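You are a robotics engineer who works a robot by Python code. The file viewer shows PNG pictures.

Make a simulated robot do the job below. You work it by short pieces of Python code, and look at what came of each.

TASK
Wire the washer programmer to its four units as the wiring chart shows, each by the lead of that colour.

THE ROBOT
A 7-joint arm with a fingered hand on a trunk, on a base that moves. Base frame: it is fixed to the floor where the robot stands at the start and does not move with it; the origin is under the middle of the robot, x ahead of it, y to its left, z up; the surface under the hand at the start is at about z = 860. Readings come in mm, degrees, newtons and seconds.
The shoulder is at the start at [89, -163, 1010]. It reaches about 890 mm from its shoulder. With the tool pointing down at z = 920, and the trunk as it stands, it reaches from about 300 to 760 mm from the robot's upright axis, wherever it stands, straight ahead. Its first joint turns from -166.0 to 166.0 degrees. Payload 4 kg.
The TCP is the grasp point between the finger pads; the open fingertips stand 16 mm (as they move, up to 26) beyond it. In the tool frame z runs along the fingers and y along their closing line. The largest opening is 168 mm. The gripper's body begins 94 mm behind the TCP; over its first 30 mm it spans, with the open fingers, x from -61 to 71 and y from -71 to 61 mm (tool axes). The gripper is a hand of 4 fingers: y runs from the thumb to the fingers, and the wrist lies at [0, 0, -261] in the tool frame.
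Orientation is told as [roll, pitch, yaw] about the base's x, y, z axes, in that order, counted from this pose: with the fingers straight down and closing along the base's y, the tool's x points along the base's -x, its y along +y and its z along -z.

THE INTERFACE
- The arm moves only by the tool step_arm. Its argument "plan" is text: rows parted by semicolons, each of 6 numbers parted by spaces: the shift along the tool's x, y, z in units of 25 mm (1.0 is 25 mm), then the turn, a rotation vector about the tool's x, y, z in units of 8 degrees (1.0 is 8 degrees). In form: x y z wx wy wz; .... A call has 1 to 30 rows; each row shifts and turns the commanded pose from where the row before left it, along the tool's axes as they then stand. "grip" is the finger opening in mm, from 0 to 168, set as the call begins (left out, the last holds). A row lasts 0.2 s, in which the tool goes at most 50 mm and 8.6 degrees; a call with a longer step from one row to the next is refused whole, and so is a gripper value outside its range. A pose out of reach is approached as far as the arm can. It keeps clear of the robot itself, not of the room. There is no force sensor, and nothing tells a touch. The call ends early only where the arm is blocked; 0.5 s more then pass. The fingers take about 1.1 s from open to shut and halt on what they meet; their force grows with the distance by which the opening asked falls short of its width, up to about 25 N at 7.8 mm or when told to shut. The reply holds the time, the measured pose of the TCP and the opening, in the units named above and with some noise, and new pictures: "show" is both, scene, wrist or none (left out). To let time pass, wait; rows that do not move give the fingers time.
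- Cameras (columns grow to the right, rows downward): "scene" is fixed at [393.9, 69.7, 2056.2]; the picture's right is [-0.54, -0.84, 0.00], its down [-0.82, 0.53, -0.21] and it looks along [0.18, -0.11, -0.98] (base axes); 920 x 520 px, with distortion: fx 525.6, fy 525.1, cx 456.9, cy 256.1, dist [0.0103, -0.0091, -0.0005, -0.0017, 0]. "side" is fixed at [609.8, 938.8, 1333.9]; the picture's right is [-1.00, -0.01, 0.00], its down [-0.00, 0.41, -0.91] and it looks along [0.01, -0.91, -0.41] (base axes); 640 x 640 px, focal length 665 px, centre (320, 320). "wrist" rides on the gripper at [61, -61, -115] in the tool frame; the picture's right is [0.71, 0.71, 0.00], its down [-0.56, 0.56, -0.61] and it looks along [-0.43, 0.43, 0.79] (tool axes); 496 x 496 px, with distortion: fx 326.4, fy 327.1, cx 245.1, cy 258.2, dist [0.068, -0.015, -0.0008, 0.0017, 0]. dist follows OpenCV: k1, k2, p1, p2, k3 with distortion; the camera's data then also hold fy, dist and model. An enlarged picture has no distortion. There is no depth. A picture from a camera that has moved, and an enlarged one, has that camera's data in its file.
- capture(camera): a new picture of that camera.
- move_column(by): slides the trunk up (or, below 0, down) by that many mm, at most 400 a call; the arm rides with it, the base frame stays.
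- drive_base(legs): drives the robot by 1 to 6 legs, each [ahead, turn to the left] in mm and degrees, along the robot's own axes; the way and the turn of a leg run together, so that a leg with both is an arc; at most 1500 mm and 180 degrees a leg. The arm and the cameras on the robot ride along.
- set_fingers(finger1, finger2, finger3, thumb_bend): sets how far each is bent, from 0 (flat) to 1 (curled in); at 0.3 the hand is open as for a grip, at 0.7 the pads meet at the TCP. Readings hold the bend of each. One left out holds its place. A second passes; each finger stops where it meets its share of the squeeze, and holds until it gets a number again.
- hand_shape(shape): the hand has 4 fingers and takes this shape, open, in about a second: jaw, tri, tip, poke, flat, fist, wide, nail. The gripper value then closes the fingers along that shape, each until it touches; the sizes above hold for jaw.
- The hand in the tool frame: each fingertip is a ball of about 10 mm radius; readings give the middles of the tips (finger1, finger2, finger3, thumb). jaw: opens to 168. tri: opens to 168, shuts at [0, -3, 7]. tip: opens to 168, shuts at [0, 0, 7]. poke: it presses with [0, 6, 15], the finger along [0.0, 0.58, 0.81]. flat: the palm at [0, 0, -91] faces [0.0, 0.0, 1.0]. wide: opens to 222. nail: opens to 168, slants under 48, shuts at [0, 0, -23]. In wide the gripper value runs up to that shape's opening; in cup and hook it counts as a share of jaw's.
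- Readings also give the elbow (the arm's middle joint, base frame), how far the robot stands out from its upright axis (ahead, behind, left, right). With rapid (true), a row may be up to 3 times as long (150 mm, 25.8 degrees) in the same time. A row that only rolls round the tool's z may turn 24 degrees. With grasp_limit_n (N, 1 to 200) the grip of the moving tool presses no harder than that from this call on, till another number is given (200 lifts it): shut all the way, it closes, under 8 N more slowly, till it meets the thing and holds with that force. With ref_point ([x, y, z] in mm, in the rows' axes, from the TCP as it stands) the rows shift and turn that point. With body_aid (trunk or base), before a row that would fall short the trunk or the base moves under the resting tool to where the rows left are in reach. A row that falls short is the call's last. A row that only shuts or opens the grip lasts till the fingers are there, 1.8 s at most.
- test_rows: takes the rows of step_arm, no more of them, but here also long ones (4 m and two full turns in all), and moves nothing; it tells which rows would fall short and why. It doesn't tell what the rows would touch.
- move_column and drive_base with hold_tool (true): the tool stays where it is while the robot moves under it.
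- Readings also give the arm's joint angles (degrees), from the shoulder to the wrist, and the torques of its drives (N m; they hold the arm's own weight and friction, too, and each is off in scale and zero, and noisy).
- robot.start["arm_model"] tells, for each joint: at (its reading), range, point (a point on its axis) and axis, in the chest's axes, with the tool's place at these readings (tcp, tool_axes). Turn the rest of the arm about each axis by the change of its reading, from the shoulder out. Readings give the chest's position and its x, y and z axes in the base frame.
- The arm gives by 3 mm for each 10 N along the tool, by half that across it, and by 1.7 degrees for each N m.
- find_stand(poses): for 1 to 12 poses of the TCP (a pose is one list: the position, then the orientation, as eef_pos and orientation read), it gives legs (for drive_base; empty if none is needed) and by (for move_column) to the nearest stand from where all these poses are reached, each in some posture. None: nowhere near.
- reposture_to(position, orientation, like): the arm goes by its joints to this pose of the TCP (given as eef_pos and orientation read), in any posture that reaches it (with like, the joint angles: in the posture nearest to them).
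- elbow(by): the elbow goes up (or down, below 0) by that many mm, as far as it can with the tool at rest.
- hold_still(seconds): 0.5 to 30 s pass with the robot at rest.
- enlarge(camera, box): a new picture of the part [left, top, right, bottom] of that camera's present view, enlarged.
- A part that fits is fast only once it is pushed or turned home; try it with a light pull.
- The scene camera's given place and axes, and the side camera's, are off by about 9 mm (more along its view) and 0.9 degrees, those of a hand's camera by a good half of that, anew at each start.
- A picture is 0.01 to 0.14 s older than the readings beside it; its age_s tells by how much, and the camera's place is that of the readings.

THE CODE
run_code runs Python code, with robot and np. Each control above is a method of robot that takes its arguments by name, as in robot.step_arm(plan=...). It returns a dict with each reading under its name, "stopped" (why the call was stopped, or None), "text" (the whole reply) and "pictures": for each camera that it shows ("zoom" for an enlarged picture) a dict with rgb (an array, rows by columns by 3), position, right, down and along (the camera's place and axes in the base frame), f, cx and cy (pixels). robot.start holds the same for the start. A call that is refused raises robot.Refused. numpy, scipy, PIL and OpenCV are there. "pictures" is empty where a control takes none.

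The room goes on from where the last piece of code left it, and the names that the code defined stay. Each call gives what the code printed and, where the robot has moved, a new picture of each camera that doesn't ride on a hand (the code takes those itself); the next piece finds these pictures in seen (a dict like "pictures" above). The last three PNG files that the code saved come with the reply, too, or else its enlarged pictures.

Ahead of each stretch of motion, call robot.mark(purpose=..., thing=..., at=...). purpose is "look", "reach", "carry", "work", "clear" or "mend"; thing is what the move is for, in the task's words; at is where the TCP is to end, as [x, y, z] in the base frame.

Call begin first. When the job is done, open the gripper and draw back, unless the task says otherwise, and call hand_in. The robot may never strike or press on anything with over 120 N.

Request:
begin()

```text
The code runs in /workdir/runs/start0.
clock: 0.0
eef_pos: [302.5, -385.0, 1128.2]
orientation: [0.1, -0.1, 0.0]
finger_gap: 168.0
shape: jaw
bend: [0.3, 0.3, 0.3, 0.3]
fingertips: [[93.9, 0.6, 7.1], [0.4, 93.6, 7.1], [-93.3, 0.2, 7.1], [0.5, -92.4, 7.4]]
joint angles: [79.8, -27.4, -1.9, 91.9, -26.6, 90.0, -115.8]
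joint torques: [-0.06, 0.09, -7.6, -5.26, 0.05, 0.09, 0.07]
elbow: [103.7, -183.4, 1353.6]
trunk travel left (down, up): [-574.0, 16.0]
robot x, y, heading: [-1.7, 1.1, 0.0]
stands out: [407.0, 255.0, 267.0, 490.0]
chest position: [0.3, 0.3, 1089.2]
chest axes: [[1.0, 0.0, 0.0], [0.0, 1.0, 0.0001], [0.0, -0.0001, 1.0]]
at 0 s; pictures: scene, side
```

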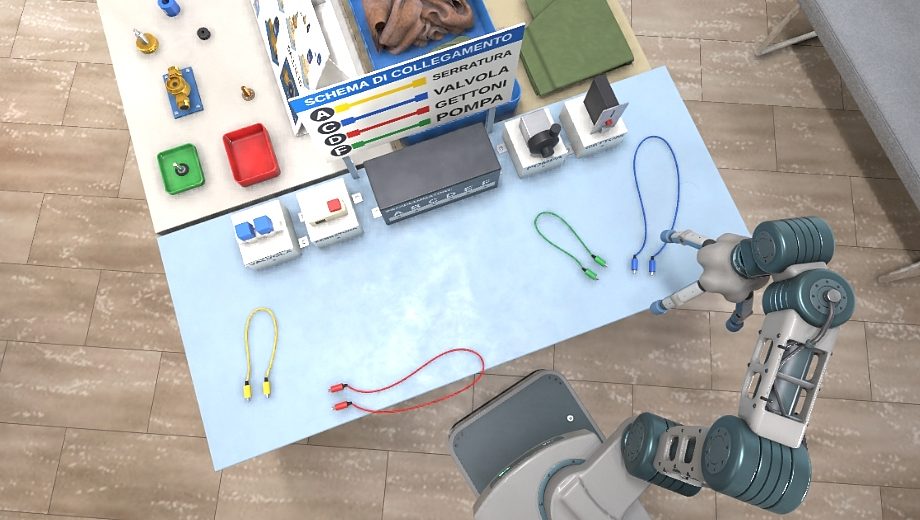

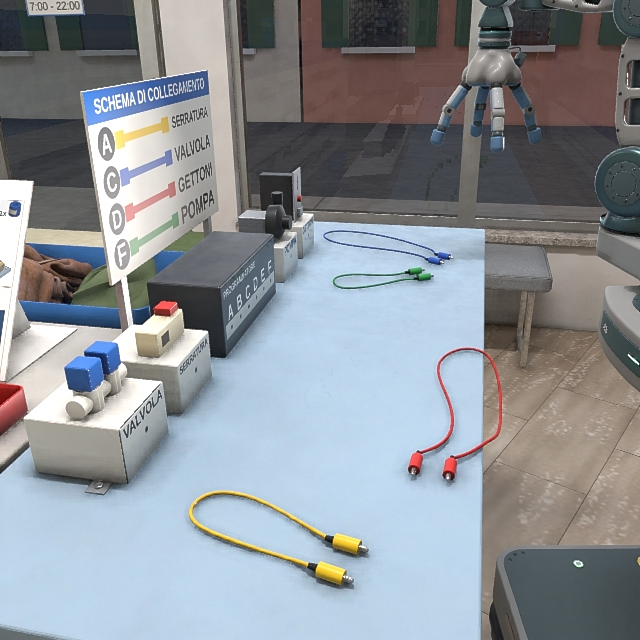

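```python
import json
print({k:v for k,v in robot.start.items() if k not in('pictures','text')})
for k,v in robot.start['pictures'].items():
    print(k,{a:b for a,b in v.items() if a!='rgb'})
from PIL import Image
def save(p,name): Image.fromarray(np.asarray(p['rgb']).astype('uint8')).save(name)
r=robot.enlarge(camera='side',box=[70,60,310,300]); save(r['pictures']['zoom'],'a.png')
print({a:b for a,b in r['pictures']['zoom'].items() if a!='rgb'}, r['pictures']['zoom']['rgb'].shape)
r=robot.enlarge(camera='side',box=[290,510,390,610]); save(r['pictures']['zoom'],'b.png')
r=robot.enlarge(camera='scene',box=[350,110,520,250]); save(r['pictures']['zoom'],'c.png')
```

```text
{'stopped': None, 'clock': 0.0, 'eef_pos': [302.5, -385.0, 1128.2], 'orientation': [0.1, -0.1, 0.0], 'finger_gap': 168.0, 'shape': 'jaw', 'bend': [0.3, 0.3, 0.3, 0.3], 'fingertips': [[93.9, 0.6, 7.1], [0.4, 93.6, 7.1], [-93.3, 0.2, 7.1], [0.5, -92.4, 7.4]], 'joint angles': [79.8, -27.4, -1.9, 91.9, -26.6, 90.0, -115.8], 'joint torques': [-0.06, 0.09, -7.6, -5.26, 0.05, 0.09, 0.07], 'elbow': [103.7, -183.4, 1353.6], 'trunk travel left (down, up)': [-574.0, 16.0], 'robot x, y, heading': [-1.7, 1.1, 0.0], 'stands out': [407.0, 255.0, 267.0, 490.0], 'chest position': [0.3, 0.3, 1089.2], 'chest axes': [[1.0, 0.0, 0.0], [0.0, 1.0, 0.0001], [0.0, -0.0001, 1.0]], 'arm_model': {'at': [79.79, -27.4, -1.94, 91.95, -26.58, 90.0, -115.81], 'range': [[-164.0, 164.0], [-135.0, 135.0], [-84.0, 118.0], [2.0, 147.0], [-84.0, 84.0], [-115.0, 115.0], [-172.0, 172.0]], 'point': [[60.0, 0.1, -159.7], [89.5, -163.3, -79.7], [89.5, -163.3, 0.1], [106.0, -184.7, 263.4], [235.1, -352.2, 299.4], [302.5, -384.8, 299.4], [302.5, -384.8, 229.4]], 'axis': [[0.0, -0.0001, -1.0], [0.0, -0.0001, -1.0], [0.7922, 0.6103, -0.0001], [0.7922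, 0.6103, -0.0001], [0.0, 0.0, -1.0], [0.4354, 0.9002, -0.0001], [0.0, -0.0001, -1.0]], 'slides': [False, False, False, False, False, False, False], 'tcp': [302.5, -384.9, 38.6], 'tool_axes': [[-1.0, 0.0, 0.0], [0.0, 1.0, -0.0001], [0.0, -0.0001, -1.0]]}}
scene {'position': array([ 393.9,   69.7, 2056.2]), 'right': array([-0.5372, -0.8434,  0.    ]), 'down': array([-0.8246,  0.5252, -0.2101]), 'along': array([ 0.1772, -0.1129, -0.9777]), 'f': 525.6, 'cx': 456.9, 'cy': 256.1, 'fy': 525.1, 'dist': array([ 0.0103, -0.0091, -0.0005, -0.0017,  0.    ]), 'model': 'radial', 'age_s': 0.028}
wrist {'position': array([ 242.5, -445.7, 1244.4]), 'right': array([-7.085e-01,  7.057e-01, -2.000e-04]), 'down': array([0.5562, 0.5586, 0.6153]), 'along': array([ 0.4342,  0.4359, -0.7884]), 'f': 326.4, 'cx': 245.1, 'cy': 258.2, 'fy': 327.1, 'dist': array([ 0.068 , -0.015 , -0.0008,  0.0017,  0.    ]), 'model': 'radial', 'age_s': 0.02}
side {'position': array([ 609.8,  938.8, 1333.9]), 'right': array([-0.9999, -0.0112,  0.    ]), 'down': array([-0.0046,  0.4101, -0.912 ]), 'along': array([ 0.0102, -0.912 , -0.4102]), 'f': 664.6, 'cx': 320.0, 'cy': 320.0, 'age_s': 0.015}
{'position': array([ 609.8,  938.8, 1333.9]), 'right': array([-0.9999, -0.0112,  0.    ]), 'down': array([-0.0046,  0.4101, -0.912 ]), 'along': array([ 0.0102, -0.912 , -0.4102]), 'f': 1772.2, 'cx': 666.7, 'cy': 693.3, 'age_s': 0.015} (640, 640, 3)
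at 0 s; pictures: a.png, b.png, c.png
```

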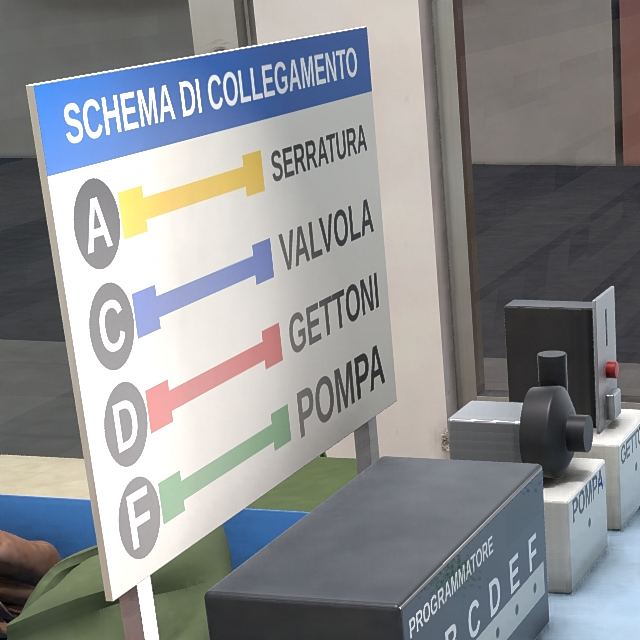

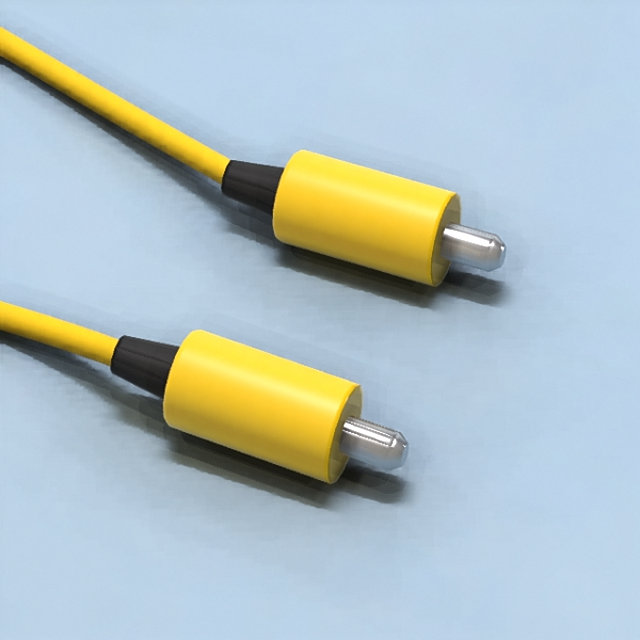

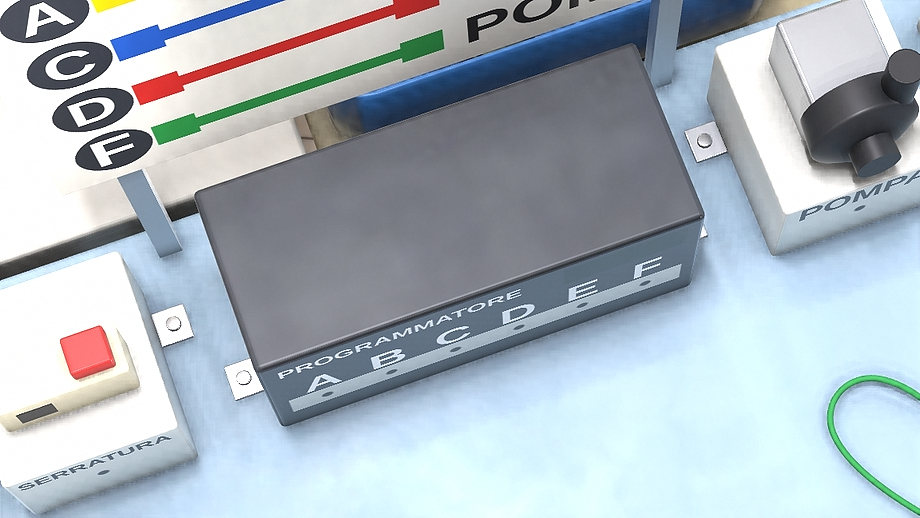

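```python
Z={}
def zoom(cam,box,name):
    r=robot.enlarge(camera=cam,box=box); p=r['pictures']['zoom']; Z[name]=p; save(p,name+'.png'); return p
zoom('side',[200,225,320,345],'s1')
zoom('side',[100,330,230,460],'s2')
zoom('scene',[220,170,390,280],'c1')
```

```text
at 0 s; pictures: s1.png, s2.png, c1.png
```

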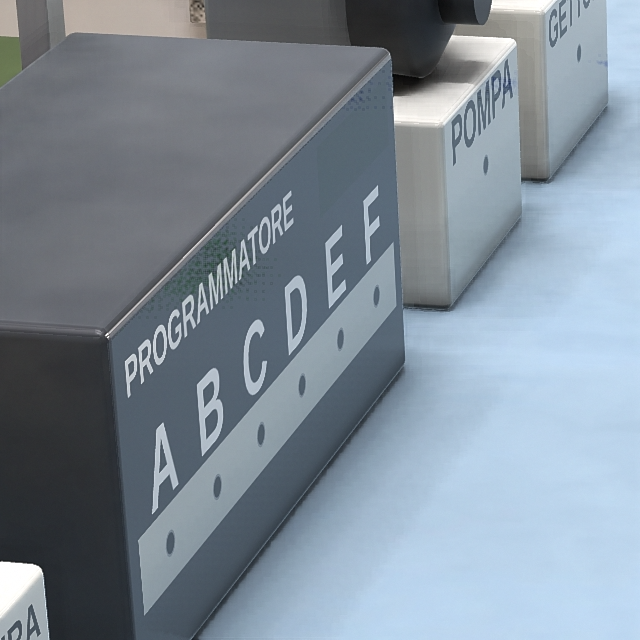

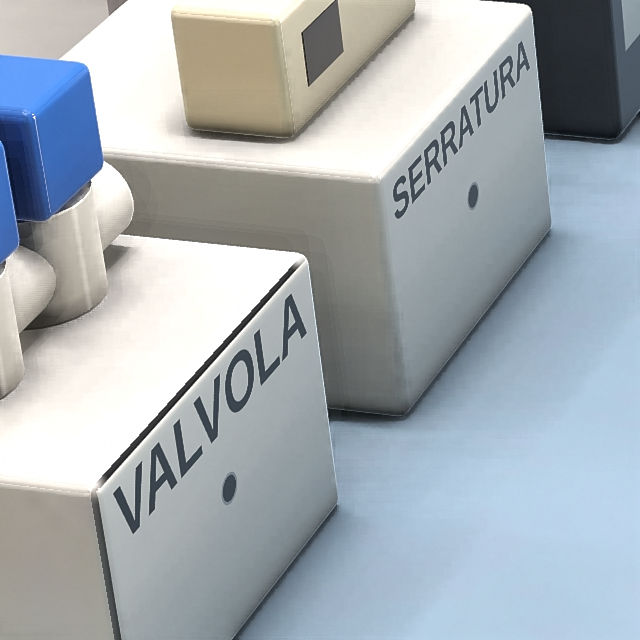

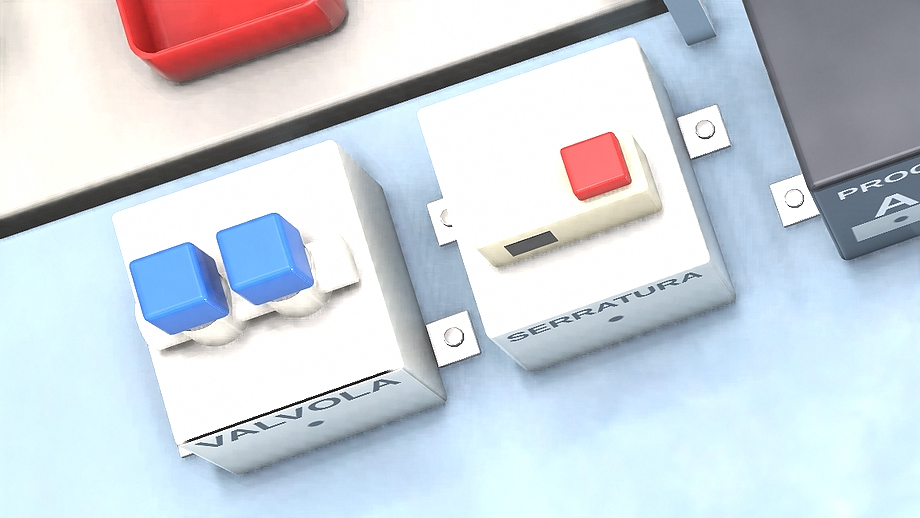

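```python
zoom('scene',[490,90,650,190],'c2')
zoom('scene',[540,220,690,300],'c3')
zoom('side',[370,220,470,320],'s3')
```

```text
at 0 s; pictures: c2.png, c3.png, s3.png
```

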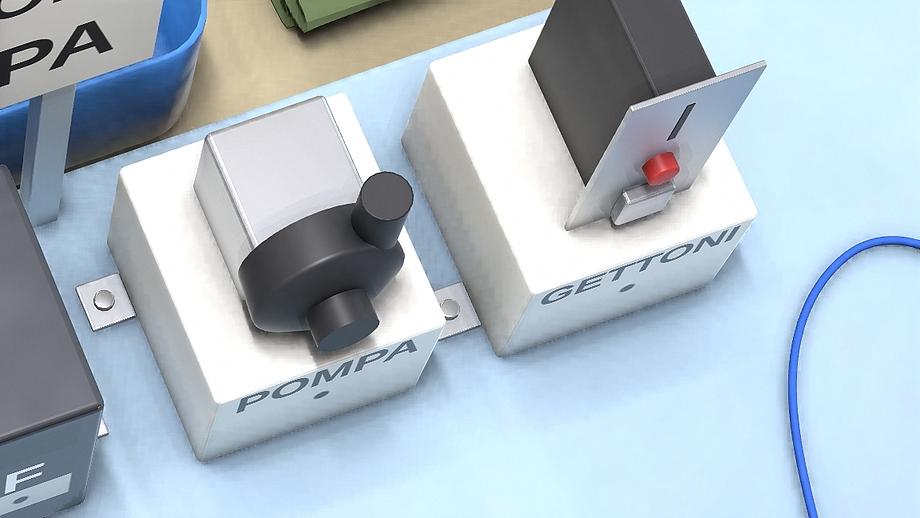

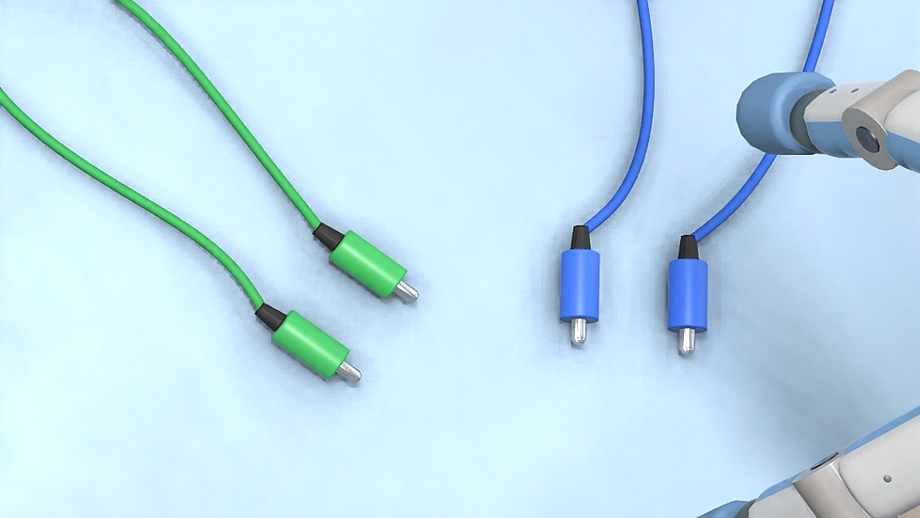

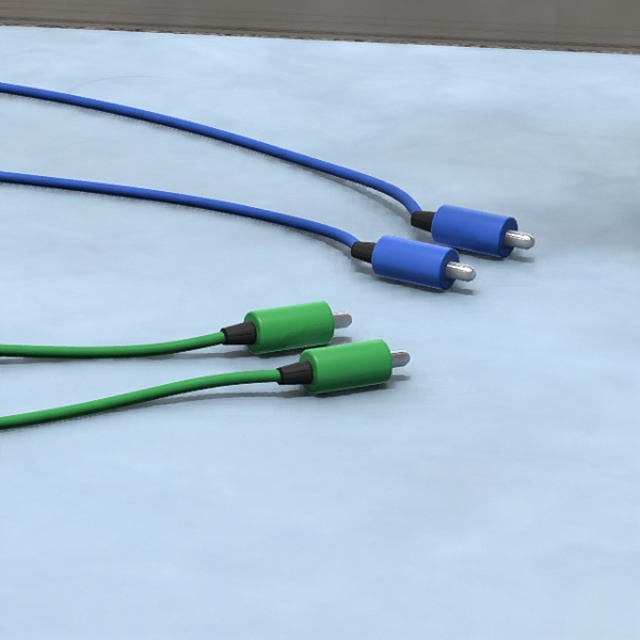

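```python
zoom('scene',[220,350,370,430],'c4')
zoom('side',[385,420,485,520],'s4')
r=robot.capture(camera='wrist'); W0=r['pictures']['wrist']; save(W0,'w0.png')
```

```text
at 0 s; pictures: c4.png, s4.png, w0.png
```

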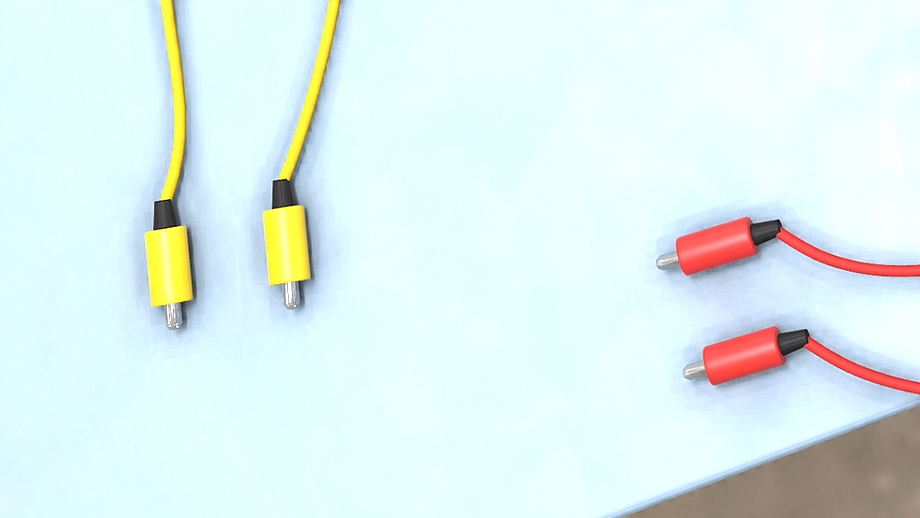

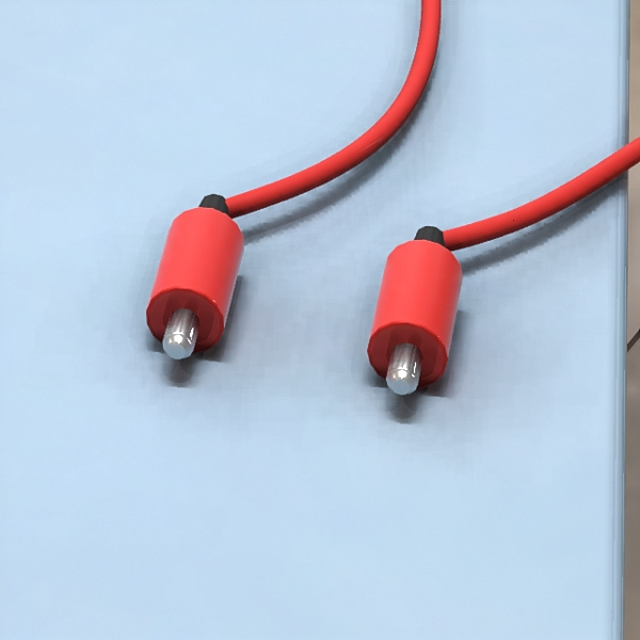

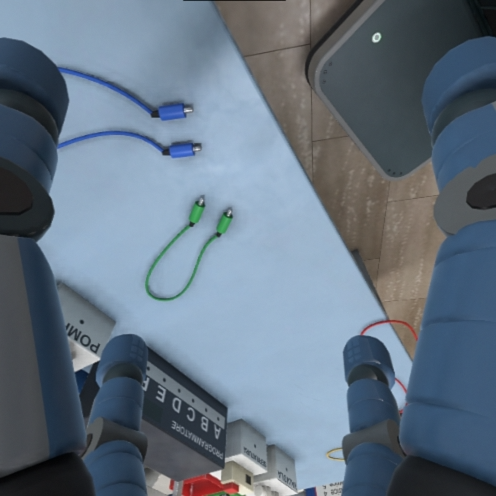

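```python
import cv2
zoom('side',[290,510,390,610],'b'); zoom('scene',[350,110,520,250],'c')
def ray(p,u,v):
    fx=p['f']; fy=p.get('fy',fx)
    if 'dist' in p and p.get('dist') is not None:
        K=np.array([[fx,0,p['cx']],[0,fy,p['cy']],[0,0,1.]])
        x,y=cv2.undistortPoints(np.array([[[u,v]]],float),K,np.array(p['dist'],float)).ravel()
    else: x=(u-p['cx'])/fx; y=(v-p['cy'])/fy
    d=np.array(p['right'])*x+np.array(p['down'])*y+np.array(p['along'])
    return np.array(p['position'],float),d/np.linalg.norm(d)
def tri(rs):
    A=np.zeros((3,3));b=np.zeros(3)
    for o,d in rs:
        M=np.eye(3)-np.outer(d,d);A+=M;b+=M@o
    X=np.linalg.solve(A,b)
    return X,[float(np.linalg.norm(np.cross(X-o,d))) for o,d in rs]
def onz(p,u,v,z):
    o,d=ray(p,u,v); return o+d*(z-o[2])/d[2]
def proj(p,X):
    d=np.array(X,float)-np.array(p['position'])
    x=d@np.array(p['right'])/(d@np.array(p['along'])); y=d@np.array(p['down'])/(d@np.array(p['along']))
    if p.get('dist') is not None:
        k1,k2,p1,p2,k3=p['dist']; r2=x*x+y*y; g=1+k1*r2+k2*r2*r2+k3*r2**3
        x,y=x*g+2*p1*x*y+p2*(r2+2*x*x), y*g+p1*(r2+2*y*y)+2*p2*x*y
    return np.array([p['cx']+p['f']*x,p['cy']+p.get('fy',p['f'])*y])
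np.set_printoptions(precision=1,suppress=True,linewidth=150)
obs={
'VAL':[('c1',315.5,424),('s2',229.5,488)],
'SER':[('c1',615.5,319),('s2',473,196)],
'A':[('c',327.5,394),('s1',170.5,542)],
'B':[('c',392,371),('s1',217.5,486)],
'C':[('c',456,349),('s1',261,434)],
'D':[('c',519,327),('s1',302.5,385)],
'E':[('c',582,305),('s1',340,339)],
'F':[('c',645,283),('s1',377,297)],
'POM':[('c2',321,395),('s1',486,164)],
'GET':[('c2',627.5,288),('s1',579,52)],
'y1tip':[('c4',175,330),('b',408,452)],
'y2tip':[('c4',292,309),('b',505,252)],
'y1back':[('c4',163,200),('b',115,354)],
'y2back':[('c4',281,180),('b',225,177)],
'r1tip':[('c4',656,264),('s4',178,347)],
'r2tip':[('c4',683,374),('s4',402,383)],
'g1tip':[('c3',361,379),('s3',410,357)],
'g2tip':[('c3',418,299),('s3',351,319)],
'g1back':[('c3',259,309),('s3',279,376)],
'g2back':[('c3',317,229),('s3',222,336)],
'b1tip':[('c3',578,346),('s3',474,273)],
'b2tip':[('c3',686,354),('s3',535,241)],
'b1back':[('c3',581,226),('s3',353,250)],
'b2back':[('c3',688,236),('s3',413,219)],
}
P={}
for k,o in obs.items():
    X,e=tri([ray(Z[n],u,v) for n,u,v in o]); P[k]=X; print(k,X,np.round(e,1))
print({a:b for a,b in Z['c'].items() if a!='rgb'})
```

```text
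VAL [817.5 286.5 899.4] [1.8 1.8]
SER [786.1 139.8 898.4] [2.2 2.2]
A [755.5  -2.4 897.8] [2.5 2.5]
B [746.7 -44.  897.4] [2.5 2.5]
C [737.8 -85.2 897. ] [2.7 2.7]
D [ 728.8 -126.1  897. ] [2.7 2.7]
E [ 720.  -167.2  896.8] [2.9 2.9]
F [ 711.  -208.6  896.2] [2.7 2.7]
POM [ 680.  -350.6  896.5] [3.2 3.2]
GET [ 648.1 -498.4  896.1] [3.5 3.5]
y1tip [581.3 487.2 871.8] [3.1 3.1]
y2tip [565.4 448.6 872.4] [3.2 3.2]
y1back [623.2 469.8 872.5] [3.1 3.1]
y2back [607.2 431.6 870.8] [3.3 3.3]
r1tip [509.8 332.4 872.5] [3.3 3.3]
r2tip [472.2 342.6 873. ] [3.6 3.6]
g1tip [ 391.7 -312.8  868.6] [3.9 3.9]
g2tip [ 405.1 -348.9  868.1] [4. 4.]
g1back [ 434.2 -296.2  868.2] [4.2 4.2]
g2back [ 447.8 -332.6  867.9] [4.4 4.4]
b1tip [ 359.  -388.3  870. ] [4.6 4.6]
b2tip [ 334.2 -420.2  870.4] [3.9 3.9]
b1back [ 395.1 -417.4  867.8] [4.3 4.3]
b2back [ 370.3 -449.   868.2] [4.4 4.4]
{'position': array([ 393.9,   69.7, 2056.2]), 'right': array([-0.5, -0.8,  0. ]), 'down': array([-0.8,  0.5, -0.2]), 'along': array([ 0.2, -0.1, -1. ]), 'f': 1942.6, 'cx': 540.5, 'cy': 539.9, 'age_s': 0.028}
at 0 s; pictures: b.png, c.png
```

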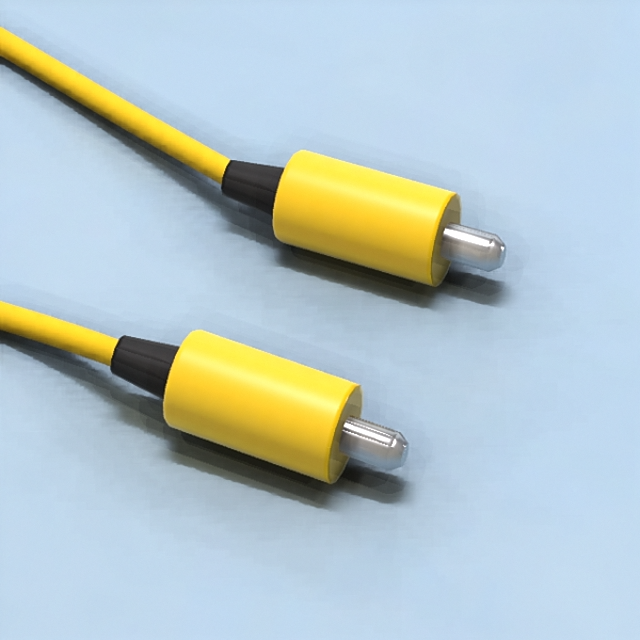

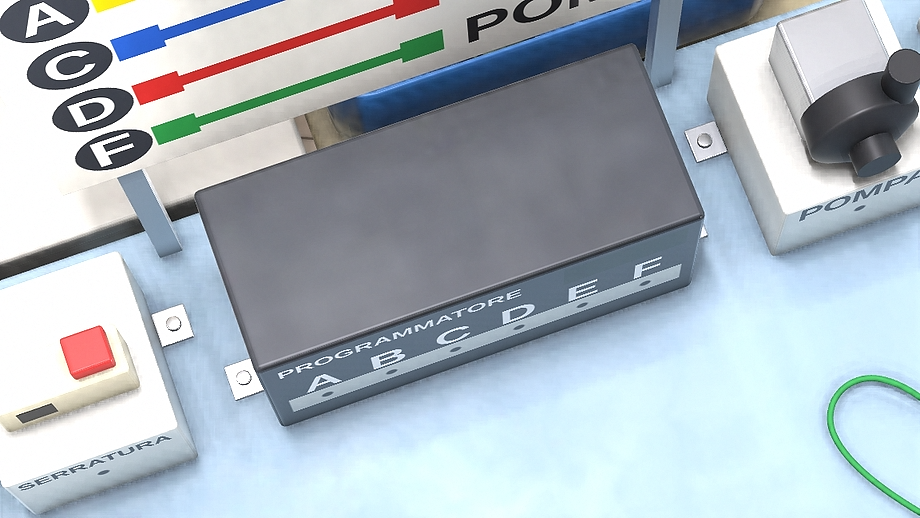

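```python
zoom('side',[415,10,565,160],'h1')
zoom('scene',[640,215,850,335],'h2')
zoom('side',[130,160,330,360],'h3')
```

```text
at 0 s; pictures: h1.png, h2.png, h3.png
```

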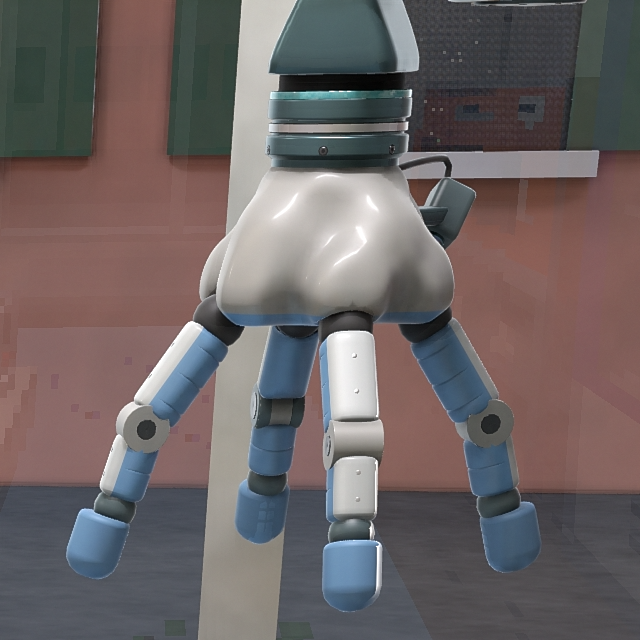

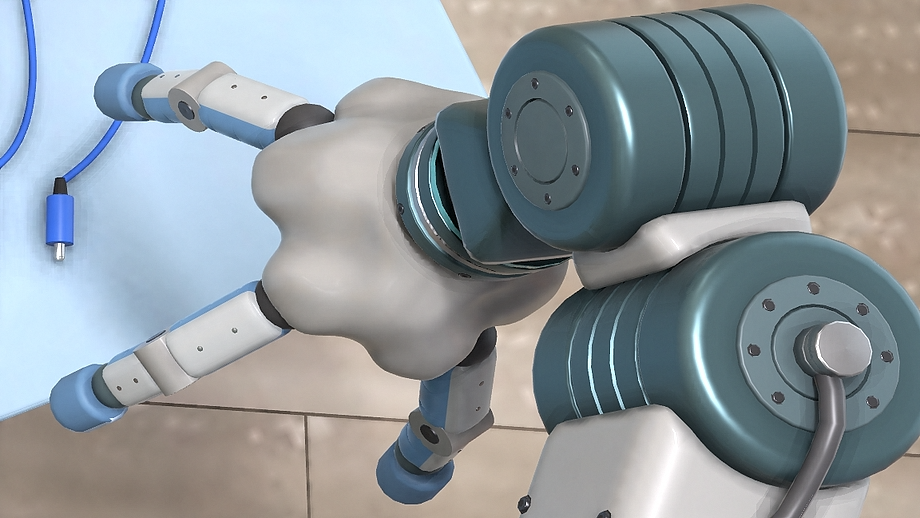

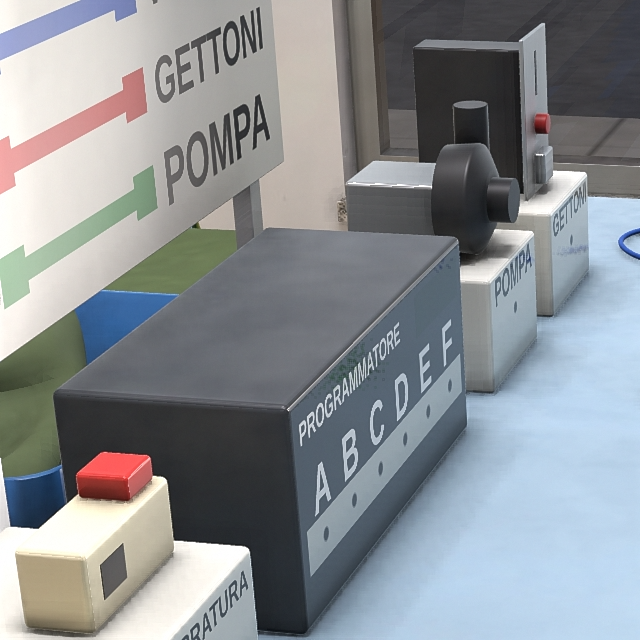

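```python
def show(r,keys=('clock','eef_pos','orientation','finger_gap','bend','fingertips','joint angles','stopped')):
    for k in keys: print(k,r.get(k))
robot.mark(purpose='reach',thing='green lead plug (tuck the spare fingers for a pinch)',at=[302.5,-385,1128])
r=robot.hand_shape(shape='poke'); show(r); R=r
zoom('side',[415,10,565,160],'h1')
r2=robot.capture(camera='wrist'); save(r2['pictures']['wrist'],'w.png')
```

```text
clock 1.6
eef_pos [302.5, -385.1, 1128.2]
orientation [0.1, -0.1, 0.0]
finger_gap 0.0
bend [0.73, 0.73, 0.73, 0.7]
fingertips [[20.4, -0.1, -22.8], [1.0, 19.2, -22.7], [-20.8, -0.2, -23.5], [-0.2, 4.1, 5.5]]
joint angles [79.8, -27.4, -1.9, 92.0, -26.6, 90.0, -115.8]
stopped None
at 2 s; pictures: scene, side, h1.png, w.png
```

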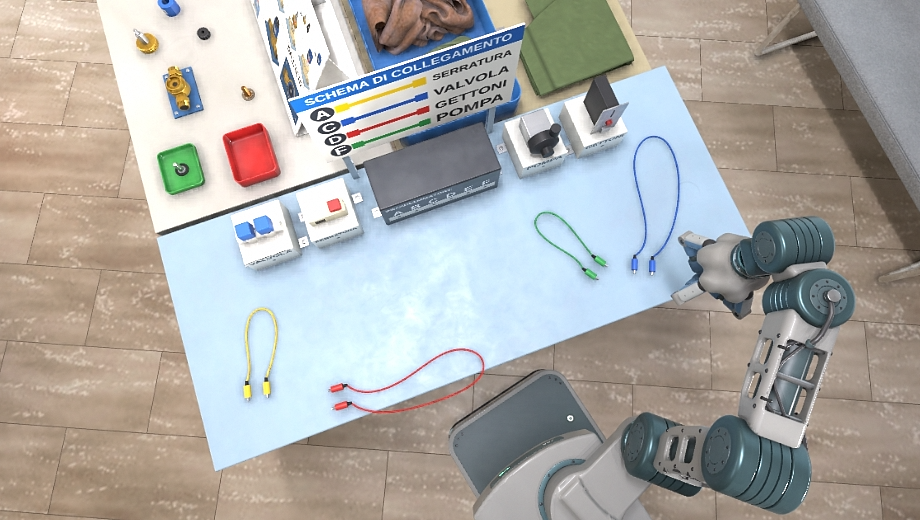

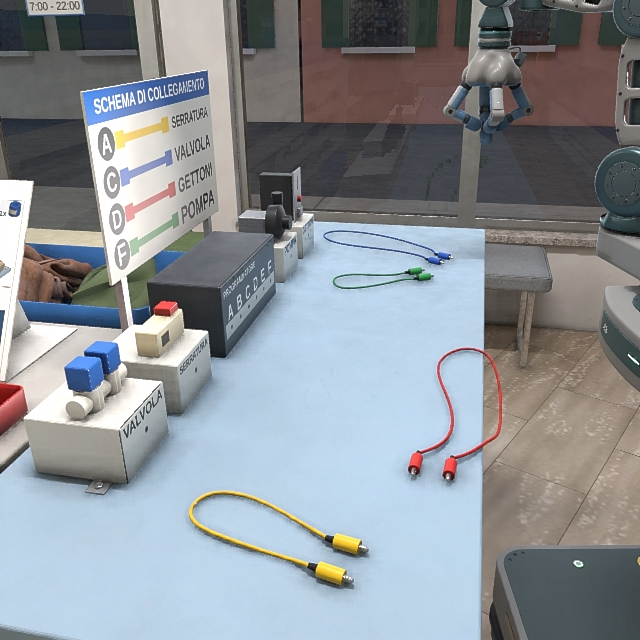

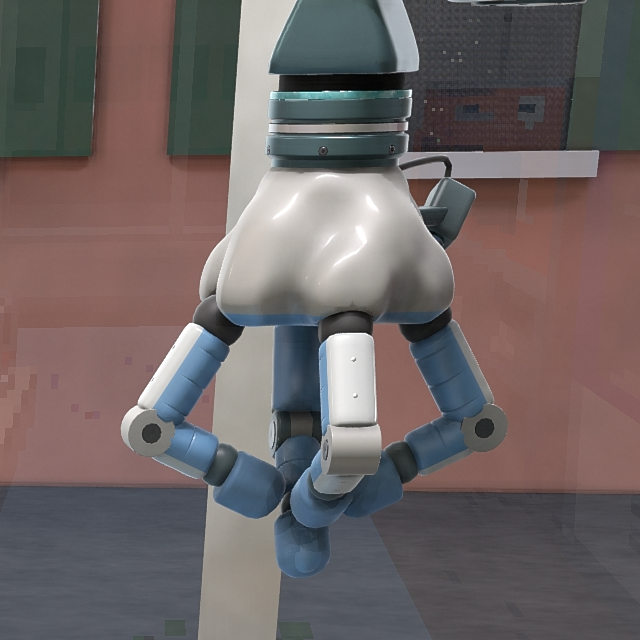

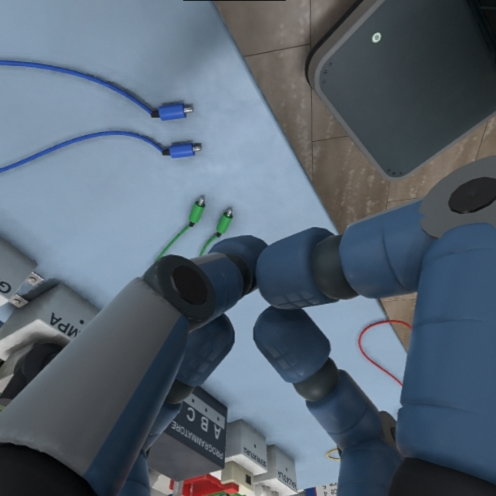

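```python
r=robot.set_fingers(finger1=1.0,finger2=0.62,thumb_bend=0.62); show(r); R=r
zoom('side',[415,10,565,160],'h1')
r2=robot.capture(camera='wrist'); save(r2['pictures']['wrist'],'w.png')
```

```text
clock 3.0
eef_pos [302.5, -385.1, 1128.2]
orientation [0.1, -0.1, 0.0]
finger_gap 23.2
bend [0.76, 0.76, 0.73, 0.62]
fingertips [[11.0, 0.3, -19.5], [0.3, 9.3, -17.5], [-21.4, 0.0, -25.8], [0.2, -26.2, 5.6]]
joint angles [79.8, -27.4, -1.9, 91.9, -26.6, 90.0, -115.8]
stopped None
at 3 s; pictures: scene, side, h1.png, w.png
```

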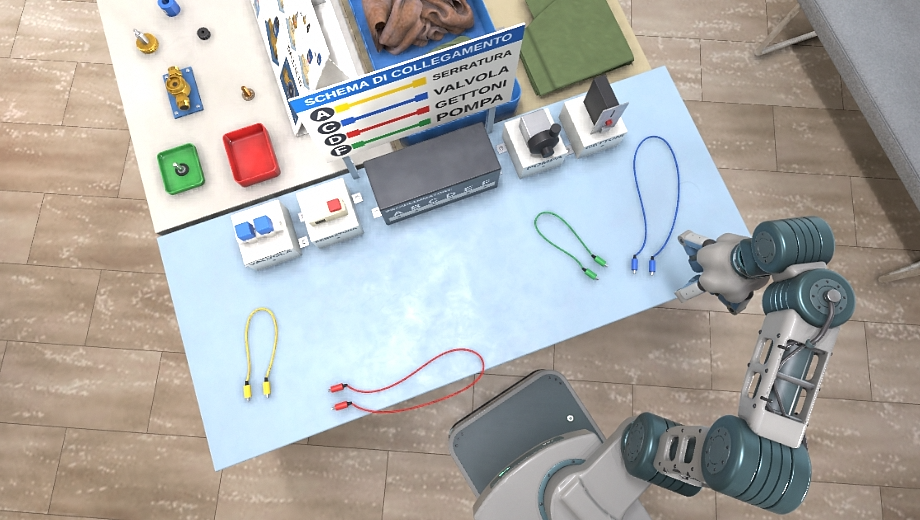

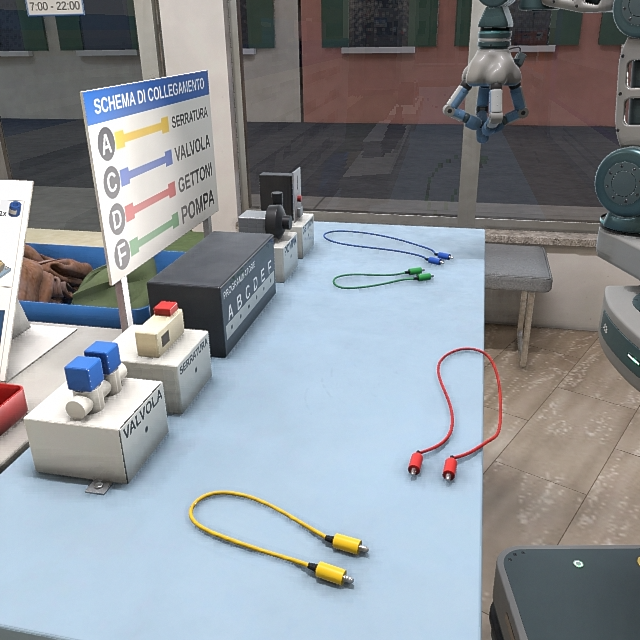

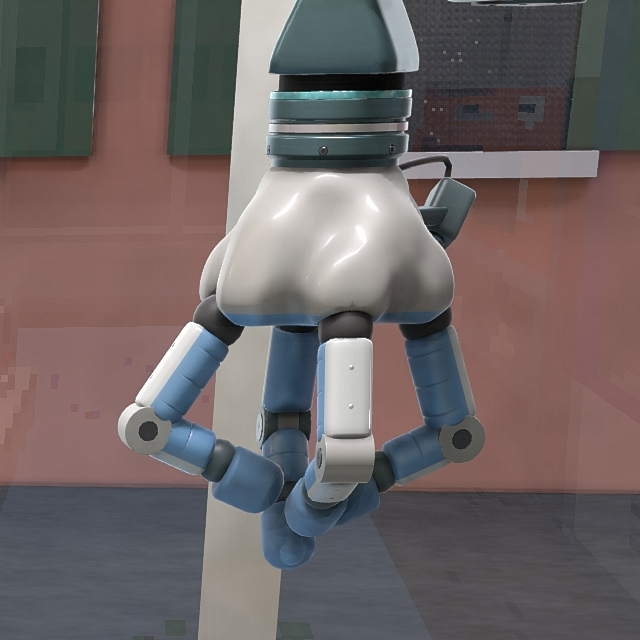

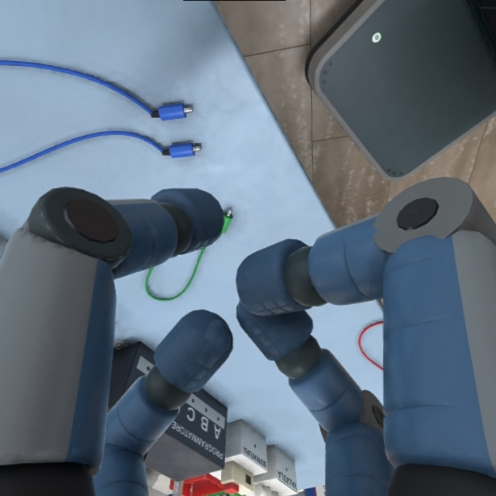

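```python
r=robot.set_fingers(finger2=0.5); show(r); R=r
if r['fingertips'][1][1]>30:
    r=robot.set_fingers(finger1=1.0); show(r); R=r
zoom('side',[415,10,565,160],'h1')
r2=robot.capture(camera='wrist'); save(r2['pictures']['wrist'],'w.png')
```

```text
clock 4.3
eef_pos [302.5, -385.1, 1128.2]
orientation [0.1, -0.1, 0.0]
finger_gap 33.1
bend [0.87, 0.55, 0.72, 0.62]
fingertips [[-8.3, 0.2, -32.4], [-0.4, 41.4, 1.9], [-23.7, -0.2, -25.5], [0.2, -26.2, 5.6]]
joint angles [79.8, -27.4, -1.9, 91.9, -26.6, 90.0, -115.8]
stopped None
clock 5.5
eef_pos [302.5, -385.1, 1128.2]
orientation [0.1, -0.1, 0.0]
finger_gap 51.6
bend [0.99, 0.5, 0.73, 0.62]
fingertips [[-21.9, -0.4, -50.4], [0.0, 50.8, 6.4], [-21.4, 0.8, -25.8], [0.2, -26.2, 5.6]]
joint angles [79.8, -27.4, -1.9, 91.9, -26.6, 90.0, -115.8]
stopped None
at 5 s; pictures: scene, side, h1.png, w.png
```

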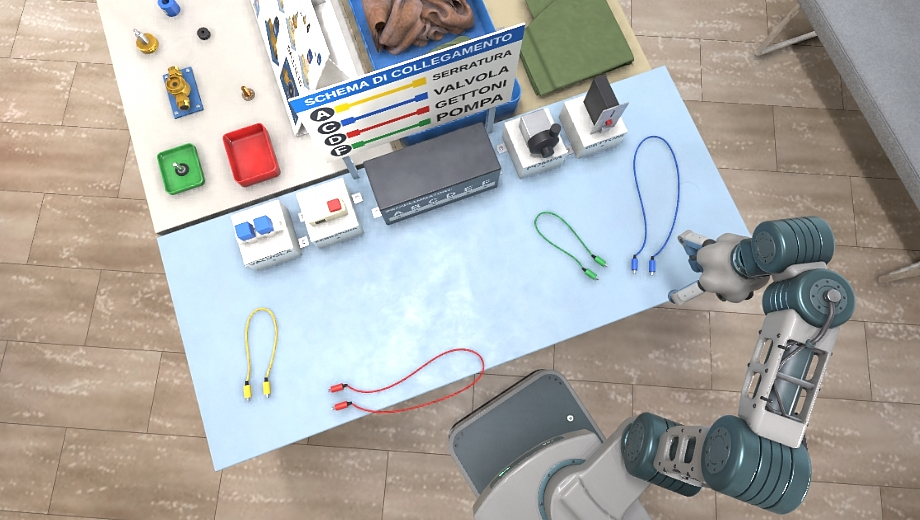

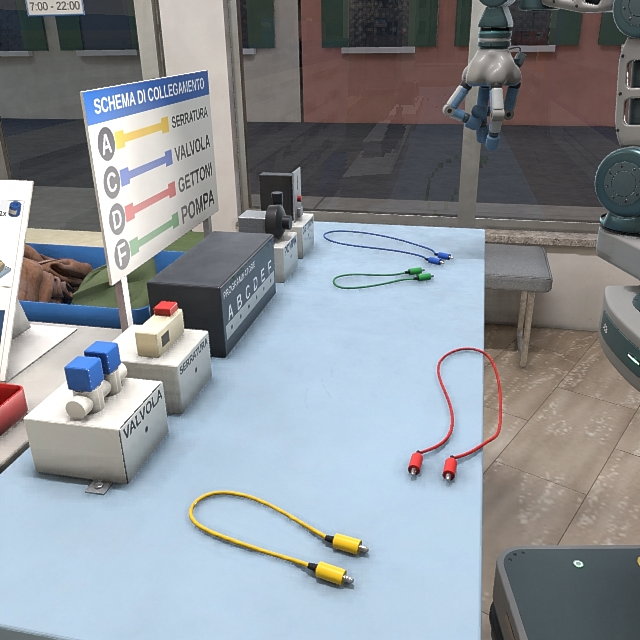

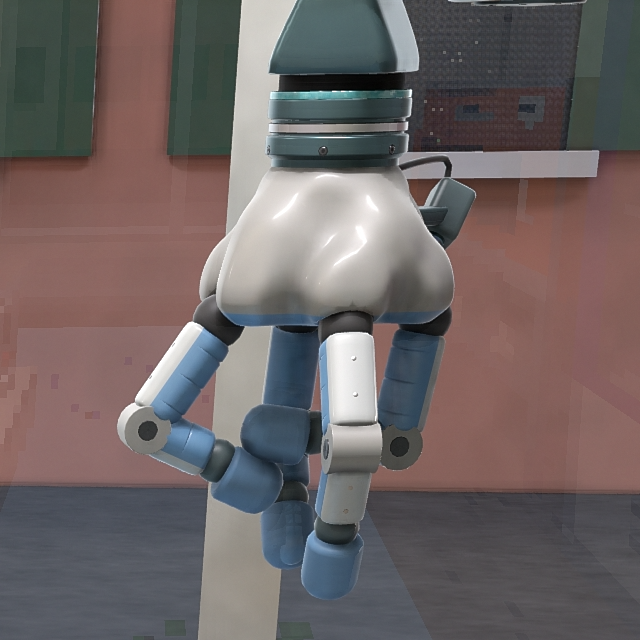

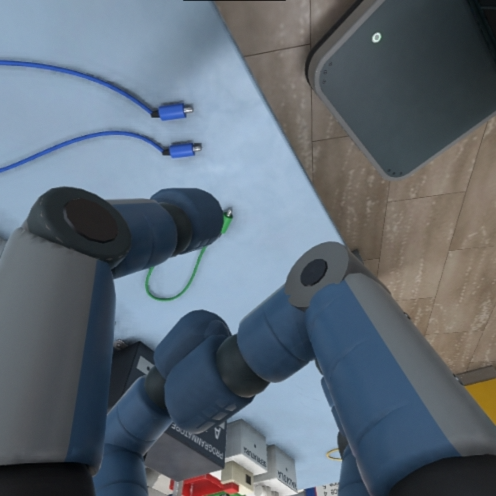

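```python
def ony(p,u,v,y):
    o,d=ray(p,u,v); return o+d*(y-o[1])/d[1]
h=Z['h1']; T=np.array(R['eef_pos'])
def tl(X): d=X-T; return np.array([-d[0],d[1],-d[2]])
print('f3 knuckle',tl(ony(h,148,432,T[1]+12)),'f1 knuckle',tl(ony(h,399,446,T[1]+12)))
print('f3 base',tl(ony(h,215,320,T[1])),'f1 base',tl(ony(h,424,315,T[1])))
for t in R['fingertips']:
    X=T+np.array([-t[0],t[1],-t[2]]); print(t,proj(h,X))
# box heights
print('prog top front-left corner',tri([ray(Z['c'],262,371),ray(Z['s1'],107,335)]))
print('prog top front-right corner',tri([ray(Z['c'],704,215),ray(Z['s1'],390,52)]))
print('prog bottom front-right corner',tri([ray(Z['c'],690,286),ray(Z['s1'],405,370)]))
print('pompa top FL',tri([ray(Z['c2'],216,403),ray(Z['s1'],444,125)]))
print('pompa bottom FL',tri([ray(Z['c2'],201,461),ray(Z['s1'],449,309)]))
print('pompa boss face',tri([ray(Z['c2'],349,335),ray(Z['h3'],513,200)]))
print('pompa nozzle top',tri([ray(Z['c2'],386,196),ray(Z['h3'],470,104)]))
print('gett button',tri([ray(Z['c2'],662,171),ray(Z['h3'],547,123)]))
print('gett plate top L',tri([ray(Z['c2'],633,106),ray(Z['h3'],523,41)]))
print('ser bottom FL',tri([ray(Z['c1'],529,372),ray(Z['s2'],406,416)]))
print('val bottom FR',tri([ray(Z['c1'],446,402),ray(Z['s2'],337,508)]))
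zoom('side',[455,85,535,165],'h1')
```

```text
f3 knuckle [-76.5  12.  -50.1] f1 knuckle [ 35.2  12.  -44.2]
f3 base [-48.8  -0.  -96.1] f1 base [ 42.8  -0.  -98.3]
[-21.9, -0.4, -50.4] [265.7 428.2]
[0.0, 50.8, 6.4] [327.  577.3]
[-21.4, 0.8, -25.8] [262.1 485.4]
[0.2, -26.2, 5.6] [290.4 547.3]
prog top front-left corner (array([764.5,  27.3, 974.3]), [2.9617822602441213, 2.9617822602440893])
prog top front-right corner (array([ 706.8, -242.6,  973.7]), [2.8022095944178345, 2.8022095944178234])
prog bottom front-right corner (array([ 704.7, -242. ,  855.5]), [2.854400811509046, 2.854400811508842])
pompa top FL (array([ 692.9, -297.5,  929.6]), [2.3851640195099475, 2.3851640195101362])
pompa bottom FL (array([ 692.4, -299.3,  857. ]), [2.776789911953657, 2.7767899119540034])
pompa boss face (array([ 679.8, -351.1,  966. ]), [3.8321362934714656, 3.8321362934712595])
pompa nozzle top (array([ 707.5, -377.6, 1020.1]), [3.446113195767925, 3.4461131957678846])
gett button (array([ 665.3, -502.3,  977.7]), [2.64191716178515, 2.6419171617854995])
gett plate top L (array([ 679.5, -476.6, 1039.1]), [2.663069203827199, 2.663069203827332])
ser bottom FL (array([798.1, 191.9, 859.7]), [1.6795147977246465, 1.679514797724565])
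val bottom FR (array([807.4, 234.2, 858.8]), [1.78856398224728, 1.7885639822474007])
at 5 s; pictures: h1.png
```

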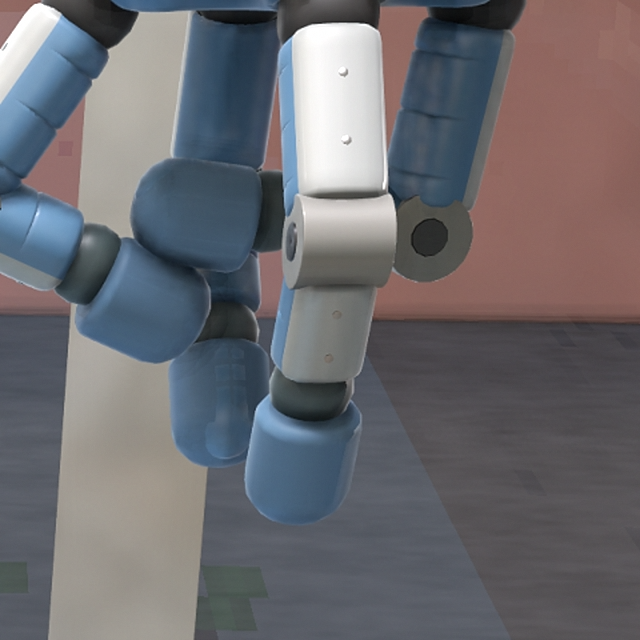

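```python
from scipy.spatial.transform import Rotation as Ro, Slerp
from scipy.optimize import least_squares
R0=np.diag([-1.,1,-1])
def ori2R(o): return Ro.from_euler('xyz',o,degrees=True).as_matrix()@R0
def R2ori(M): return Ro.from_matrix(M@R0.T).as_euler('xyz',degrees=True)
TH=32.
def hd(psi): return np.array([np.cos(np.radians(psi)),np.sin(np.radians(psi)),0])
UP=np.array([0,0,1.])
def graspR(psi,th=None):
    th=np.radians(TH if th is None else th); d=hd(psi)
    z=d*np.sin(th)-UP*np.cos(th); x=d*np.cos(th)+UP*np.sin(th)
    return np.column_stack([x,np.cross(z,x),z])
AM=robot.start['arm_model']
def fk(q,chest=np.array([0.3,0.3,1089.2]),full=False):
    M=np.eye(3);t=np.zeros(3);pts=[]
    for i in range(7):
        a=np.array(AM['axis'][i]);p=np.array(AM['point'][i])
        pts.append(M@p+t+chest)
        Ri=Ro.from_rotvec(a/np.linalg.norm(a)*np.radians(q[i]-AM['at'][i])).as_matrix()
        t=M@(p-Ri@p)+t; M=M@Ri
    X=M@np.array(AM['tcp'])+t+chest; Rt=M@np.array(AM['tool_axes']).T
    return (X,Rt,pts) if full else (X,Rt)
lo=np.array([a for a,b in AM['range']]);hi=np.array([b for a,b in AM['range']])
def ik(X,Rt,q0,chest=np.array([0.3,0.3,1089.2]),w=0.01):
    def f(q):
        x,r=fk(q,chest); return np.r_[x-X,300*Ro.from_matrix(r@Rt.T).as_rotvec(),w*(q-q0)]
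    s=least_squares(f,np.clip(q0,lo+.1,hi-.1),bounds=(lo,hi)); return s.x,np.linalg.norm(s.fun[:6])
PSI=-12.2
poses={}
for k in ['VAL','SER','A','C','D','F','POM','GET']:
    poses[k]=(P[k]-hd(PSI)*20,graspR(PSI))
for k,b,psi in [('g1tip',0,-158.7),('g2tip',0,-158.7),('b1tip',0,141),('b2tip',0,141),('y1tip',0,157.5),('y2tip',0,157.5),('r1tip',0,75),('r2tip',0,75)]:
    poses[k]=(P[k]-hd(psi)*28+UP*6,graspR(psi))
q0=np.array(R['joint angles'])
for k,(X,M) in poses.items():
    fs=robot.find_stand(poses=[list(X)+list(R2ori(M))])
    qq=q0.copy()
    if not k.endswith('tip'): qq[6]=90
    q,e=ik(X,M,qq)
    print(k,X,R2ori(M),{a:fs[a] for a in fs if a in('legs','by')},q,round(e,1))
print(fs)
```

```text
VAL [798.  290.7 899.4] [ -0.   32.  167.8] {'legs': [[0.0, 56.3], [270.4, 0.0], [0.0, -56.3]], 'by': 0.0} [-12.5 -24.9  63.9  44.5  34.2  44.2 109.5] 0.0
SER [766.6 144.1 898.4] [ -0.   32.  167.8] {'legs': [[0.0, 26.6], [167.7, 0.0], [0.0, -26.6]], 'by': 0.0} [ 20.1 -53.   47.9  74.5  26.   31.1 116.3] 0.0
A [735.9   1.8 897.8] [ -0.   32.  167.8] {'legs': [[75.0, 0.0]], 'by': 0.0} [ 39.  -60.3  38.7  91.   18.3  21.8 112.3] 0.0
C [718.2 -81.  897. ] [ -0.   32.  167.8] {'legs': [[75.0, 0.0]], 'by': 0.0} [ 47.2 -59.1  35.2  97.   13.1  17.6 106.8] 0.0
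D [ 709.2 -121.9  897. ] [ -0.   32.  167.8] {'legs': [], 'by': 0.0} [ 50.7 -57.5  34.1  98.9  10.3  16.2 103.4] 0.0
F [ 691.5 -204.4  896.2] [ -0.   32.  167.8] {'legs': [], 'by': 0.0} [ 56.9 -52.5  33.5 100.    4.3  14.7  95.6] 0.0
POM [ 660.5 -346.4  896.5] [ -0.   32.  167.8] {'legs': [], 'by': 0.0} [ 65.3 -41.2  37.5  92.9  -6.6  18.1  82. ] 0.0
GET [ 628.5 -494.2  896.1] [ -0.   32.  167.8] {'legs': [[75.0, 0.0]], 'by': 0.0} [ 68.8 -26.2  49.8  71.  -17.9  29.6  72.7] 0.0
g1tip [ 417.7 -302.6  874.6] [-0.  32.  21.3] {'legs': [], 'by': 0.0} [  52.   -41.4   39.    98.8   40.7   64.5 -155.7] 0.0
g2tip [ 431.2 -338.7  874.1] [-0.  32.  21.3] {'legs': [], 'by': 0.0} [  48.9  -33.6   43.8   90.7   47.3   64.5 -166.6] 0.0
b1tip [ 380.8 -405.9  876. ] [  0.  32. -39.] {'legs': [[75.0, 0.0]], 'by': 0.0} [  63.5  -24.3   55.5   65.8   35.2   90.2 -125.4] 3.9
b2tip [ 356.  -437.8  876.4] [  0.  32. -39.] {'legs': [[0.0, -90.0], [75.0, 0.0], [0.0, 90.0]], 'by': 0.0} [  62.1  -18.8   55.9   65.8   44.7   87.7 -138.4] 13.7
y1tip [607.1 476.4 877.8] [ -0.   32.  -22.5] {'legs': [[0.0, 59.0], [437.3, 0.0], [0.0, -59.0]], 'by': 0.0} [-29.6   3.4  69.5  39.7 -64.   63.3  21.6] 98.6
y2tip [591.2 437.9 878.4] [ -0.   32.  -22.5] {'legs': [[0.0, 59.0], [437.3, 0.0], [0.0, -59.0]], 'by': 0.0} [-27.5   3.8  68.1  42.9 -67.9  64.8  22.2] 78.3
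r1tip [502.5 305.3 878.5] [   0.   32. -105.] {'legs': [], 'by': 0.0} [  0.5 -30.7  19.7 130.1 -22.    5.9  52.3] 0.0
r2tip [464.9 315.5 879. ] [   0.   32. -105.] {'legs': [], 'by': 0.0} [-10.3 -19.9  13.6 139.9 -22.    2.4  50.8] 0.0
{'stopped': None, 'text': 'legs: []\nby: 0.0', 'legs': [], 'by': 0.0, 'pictures': {}}
at 5 s; pictures: scene, side
```

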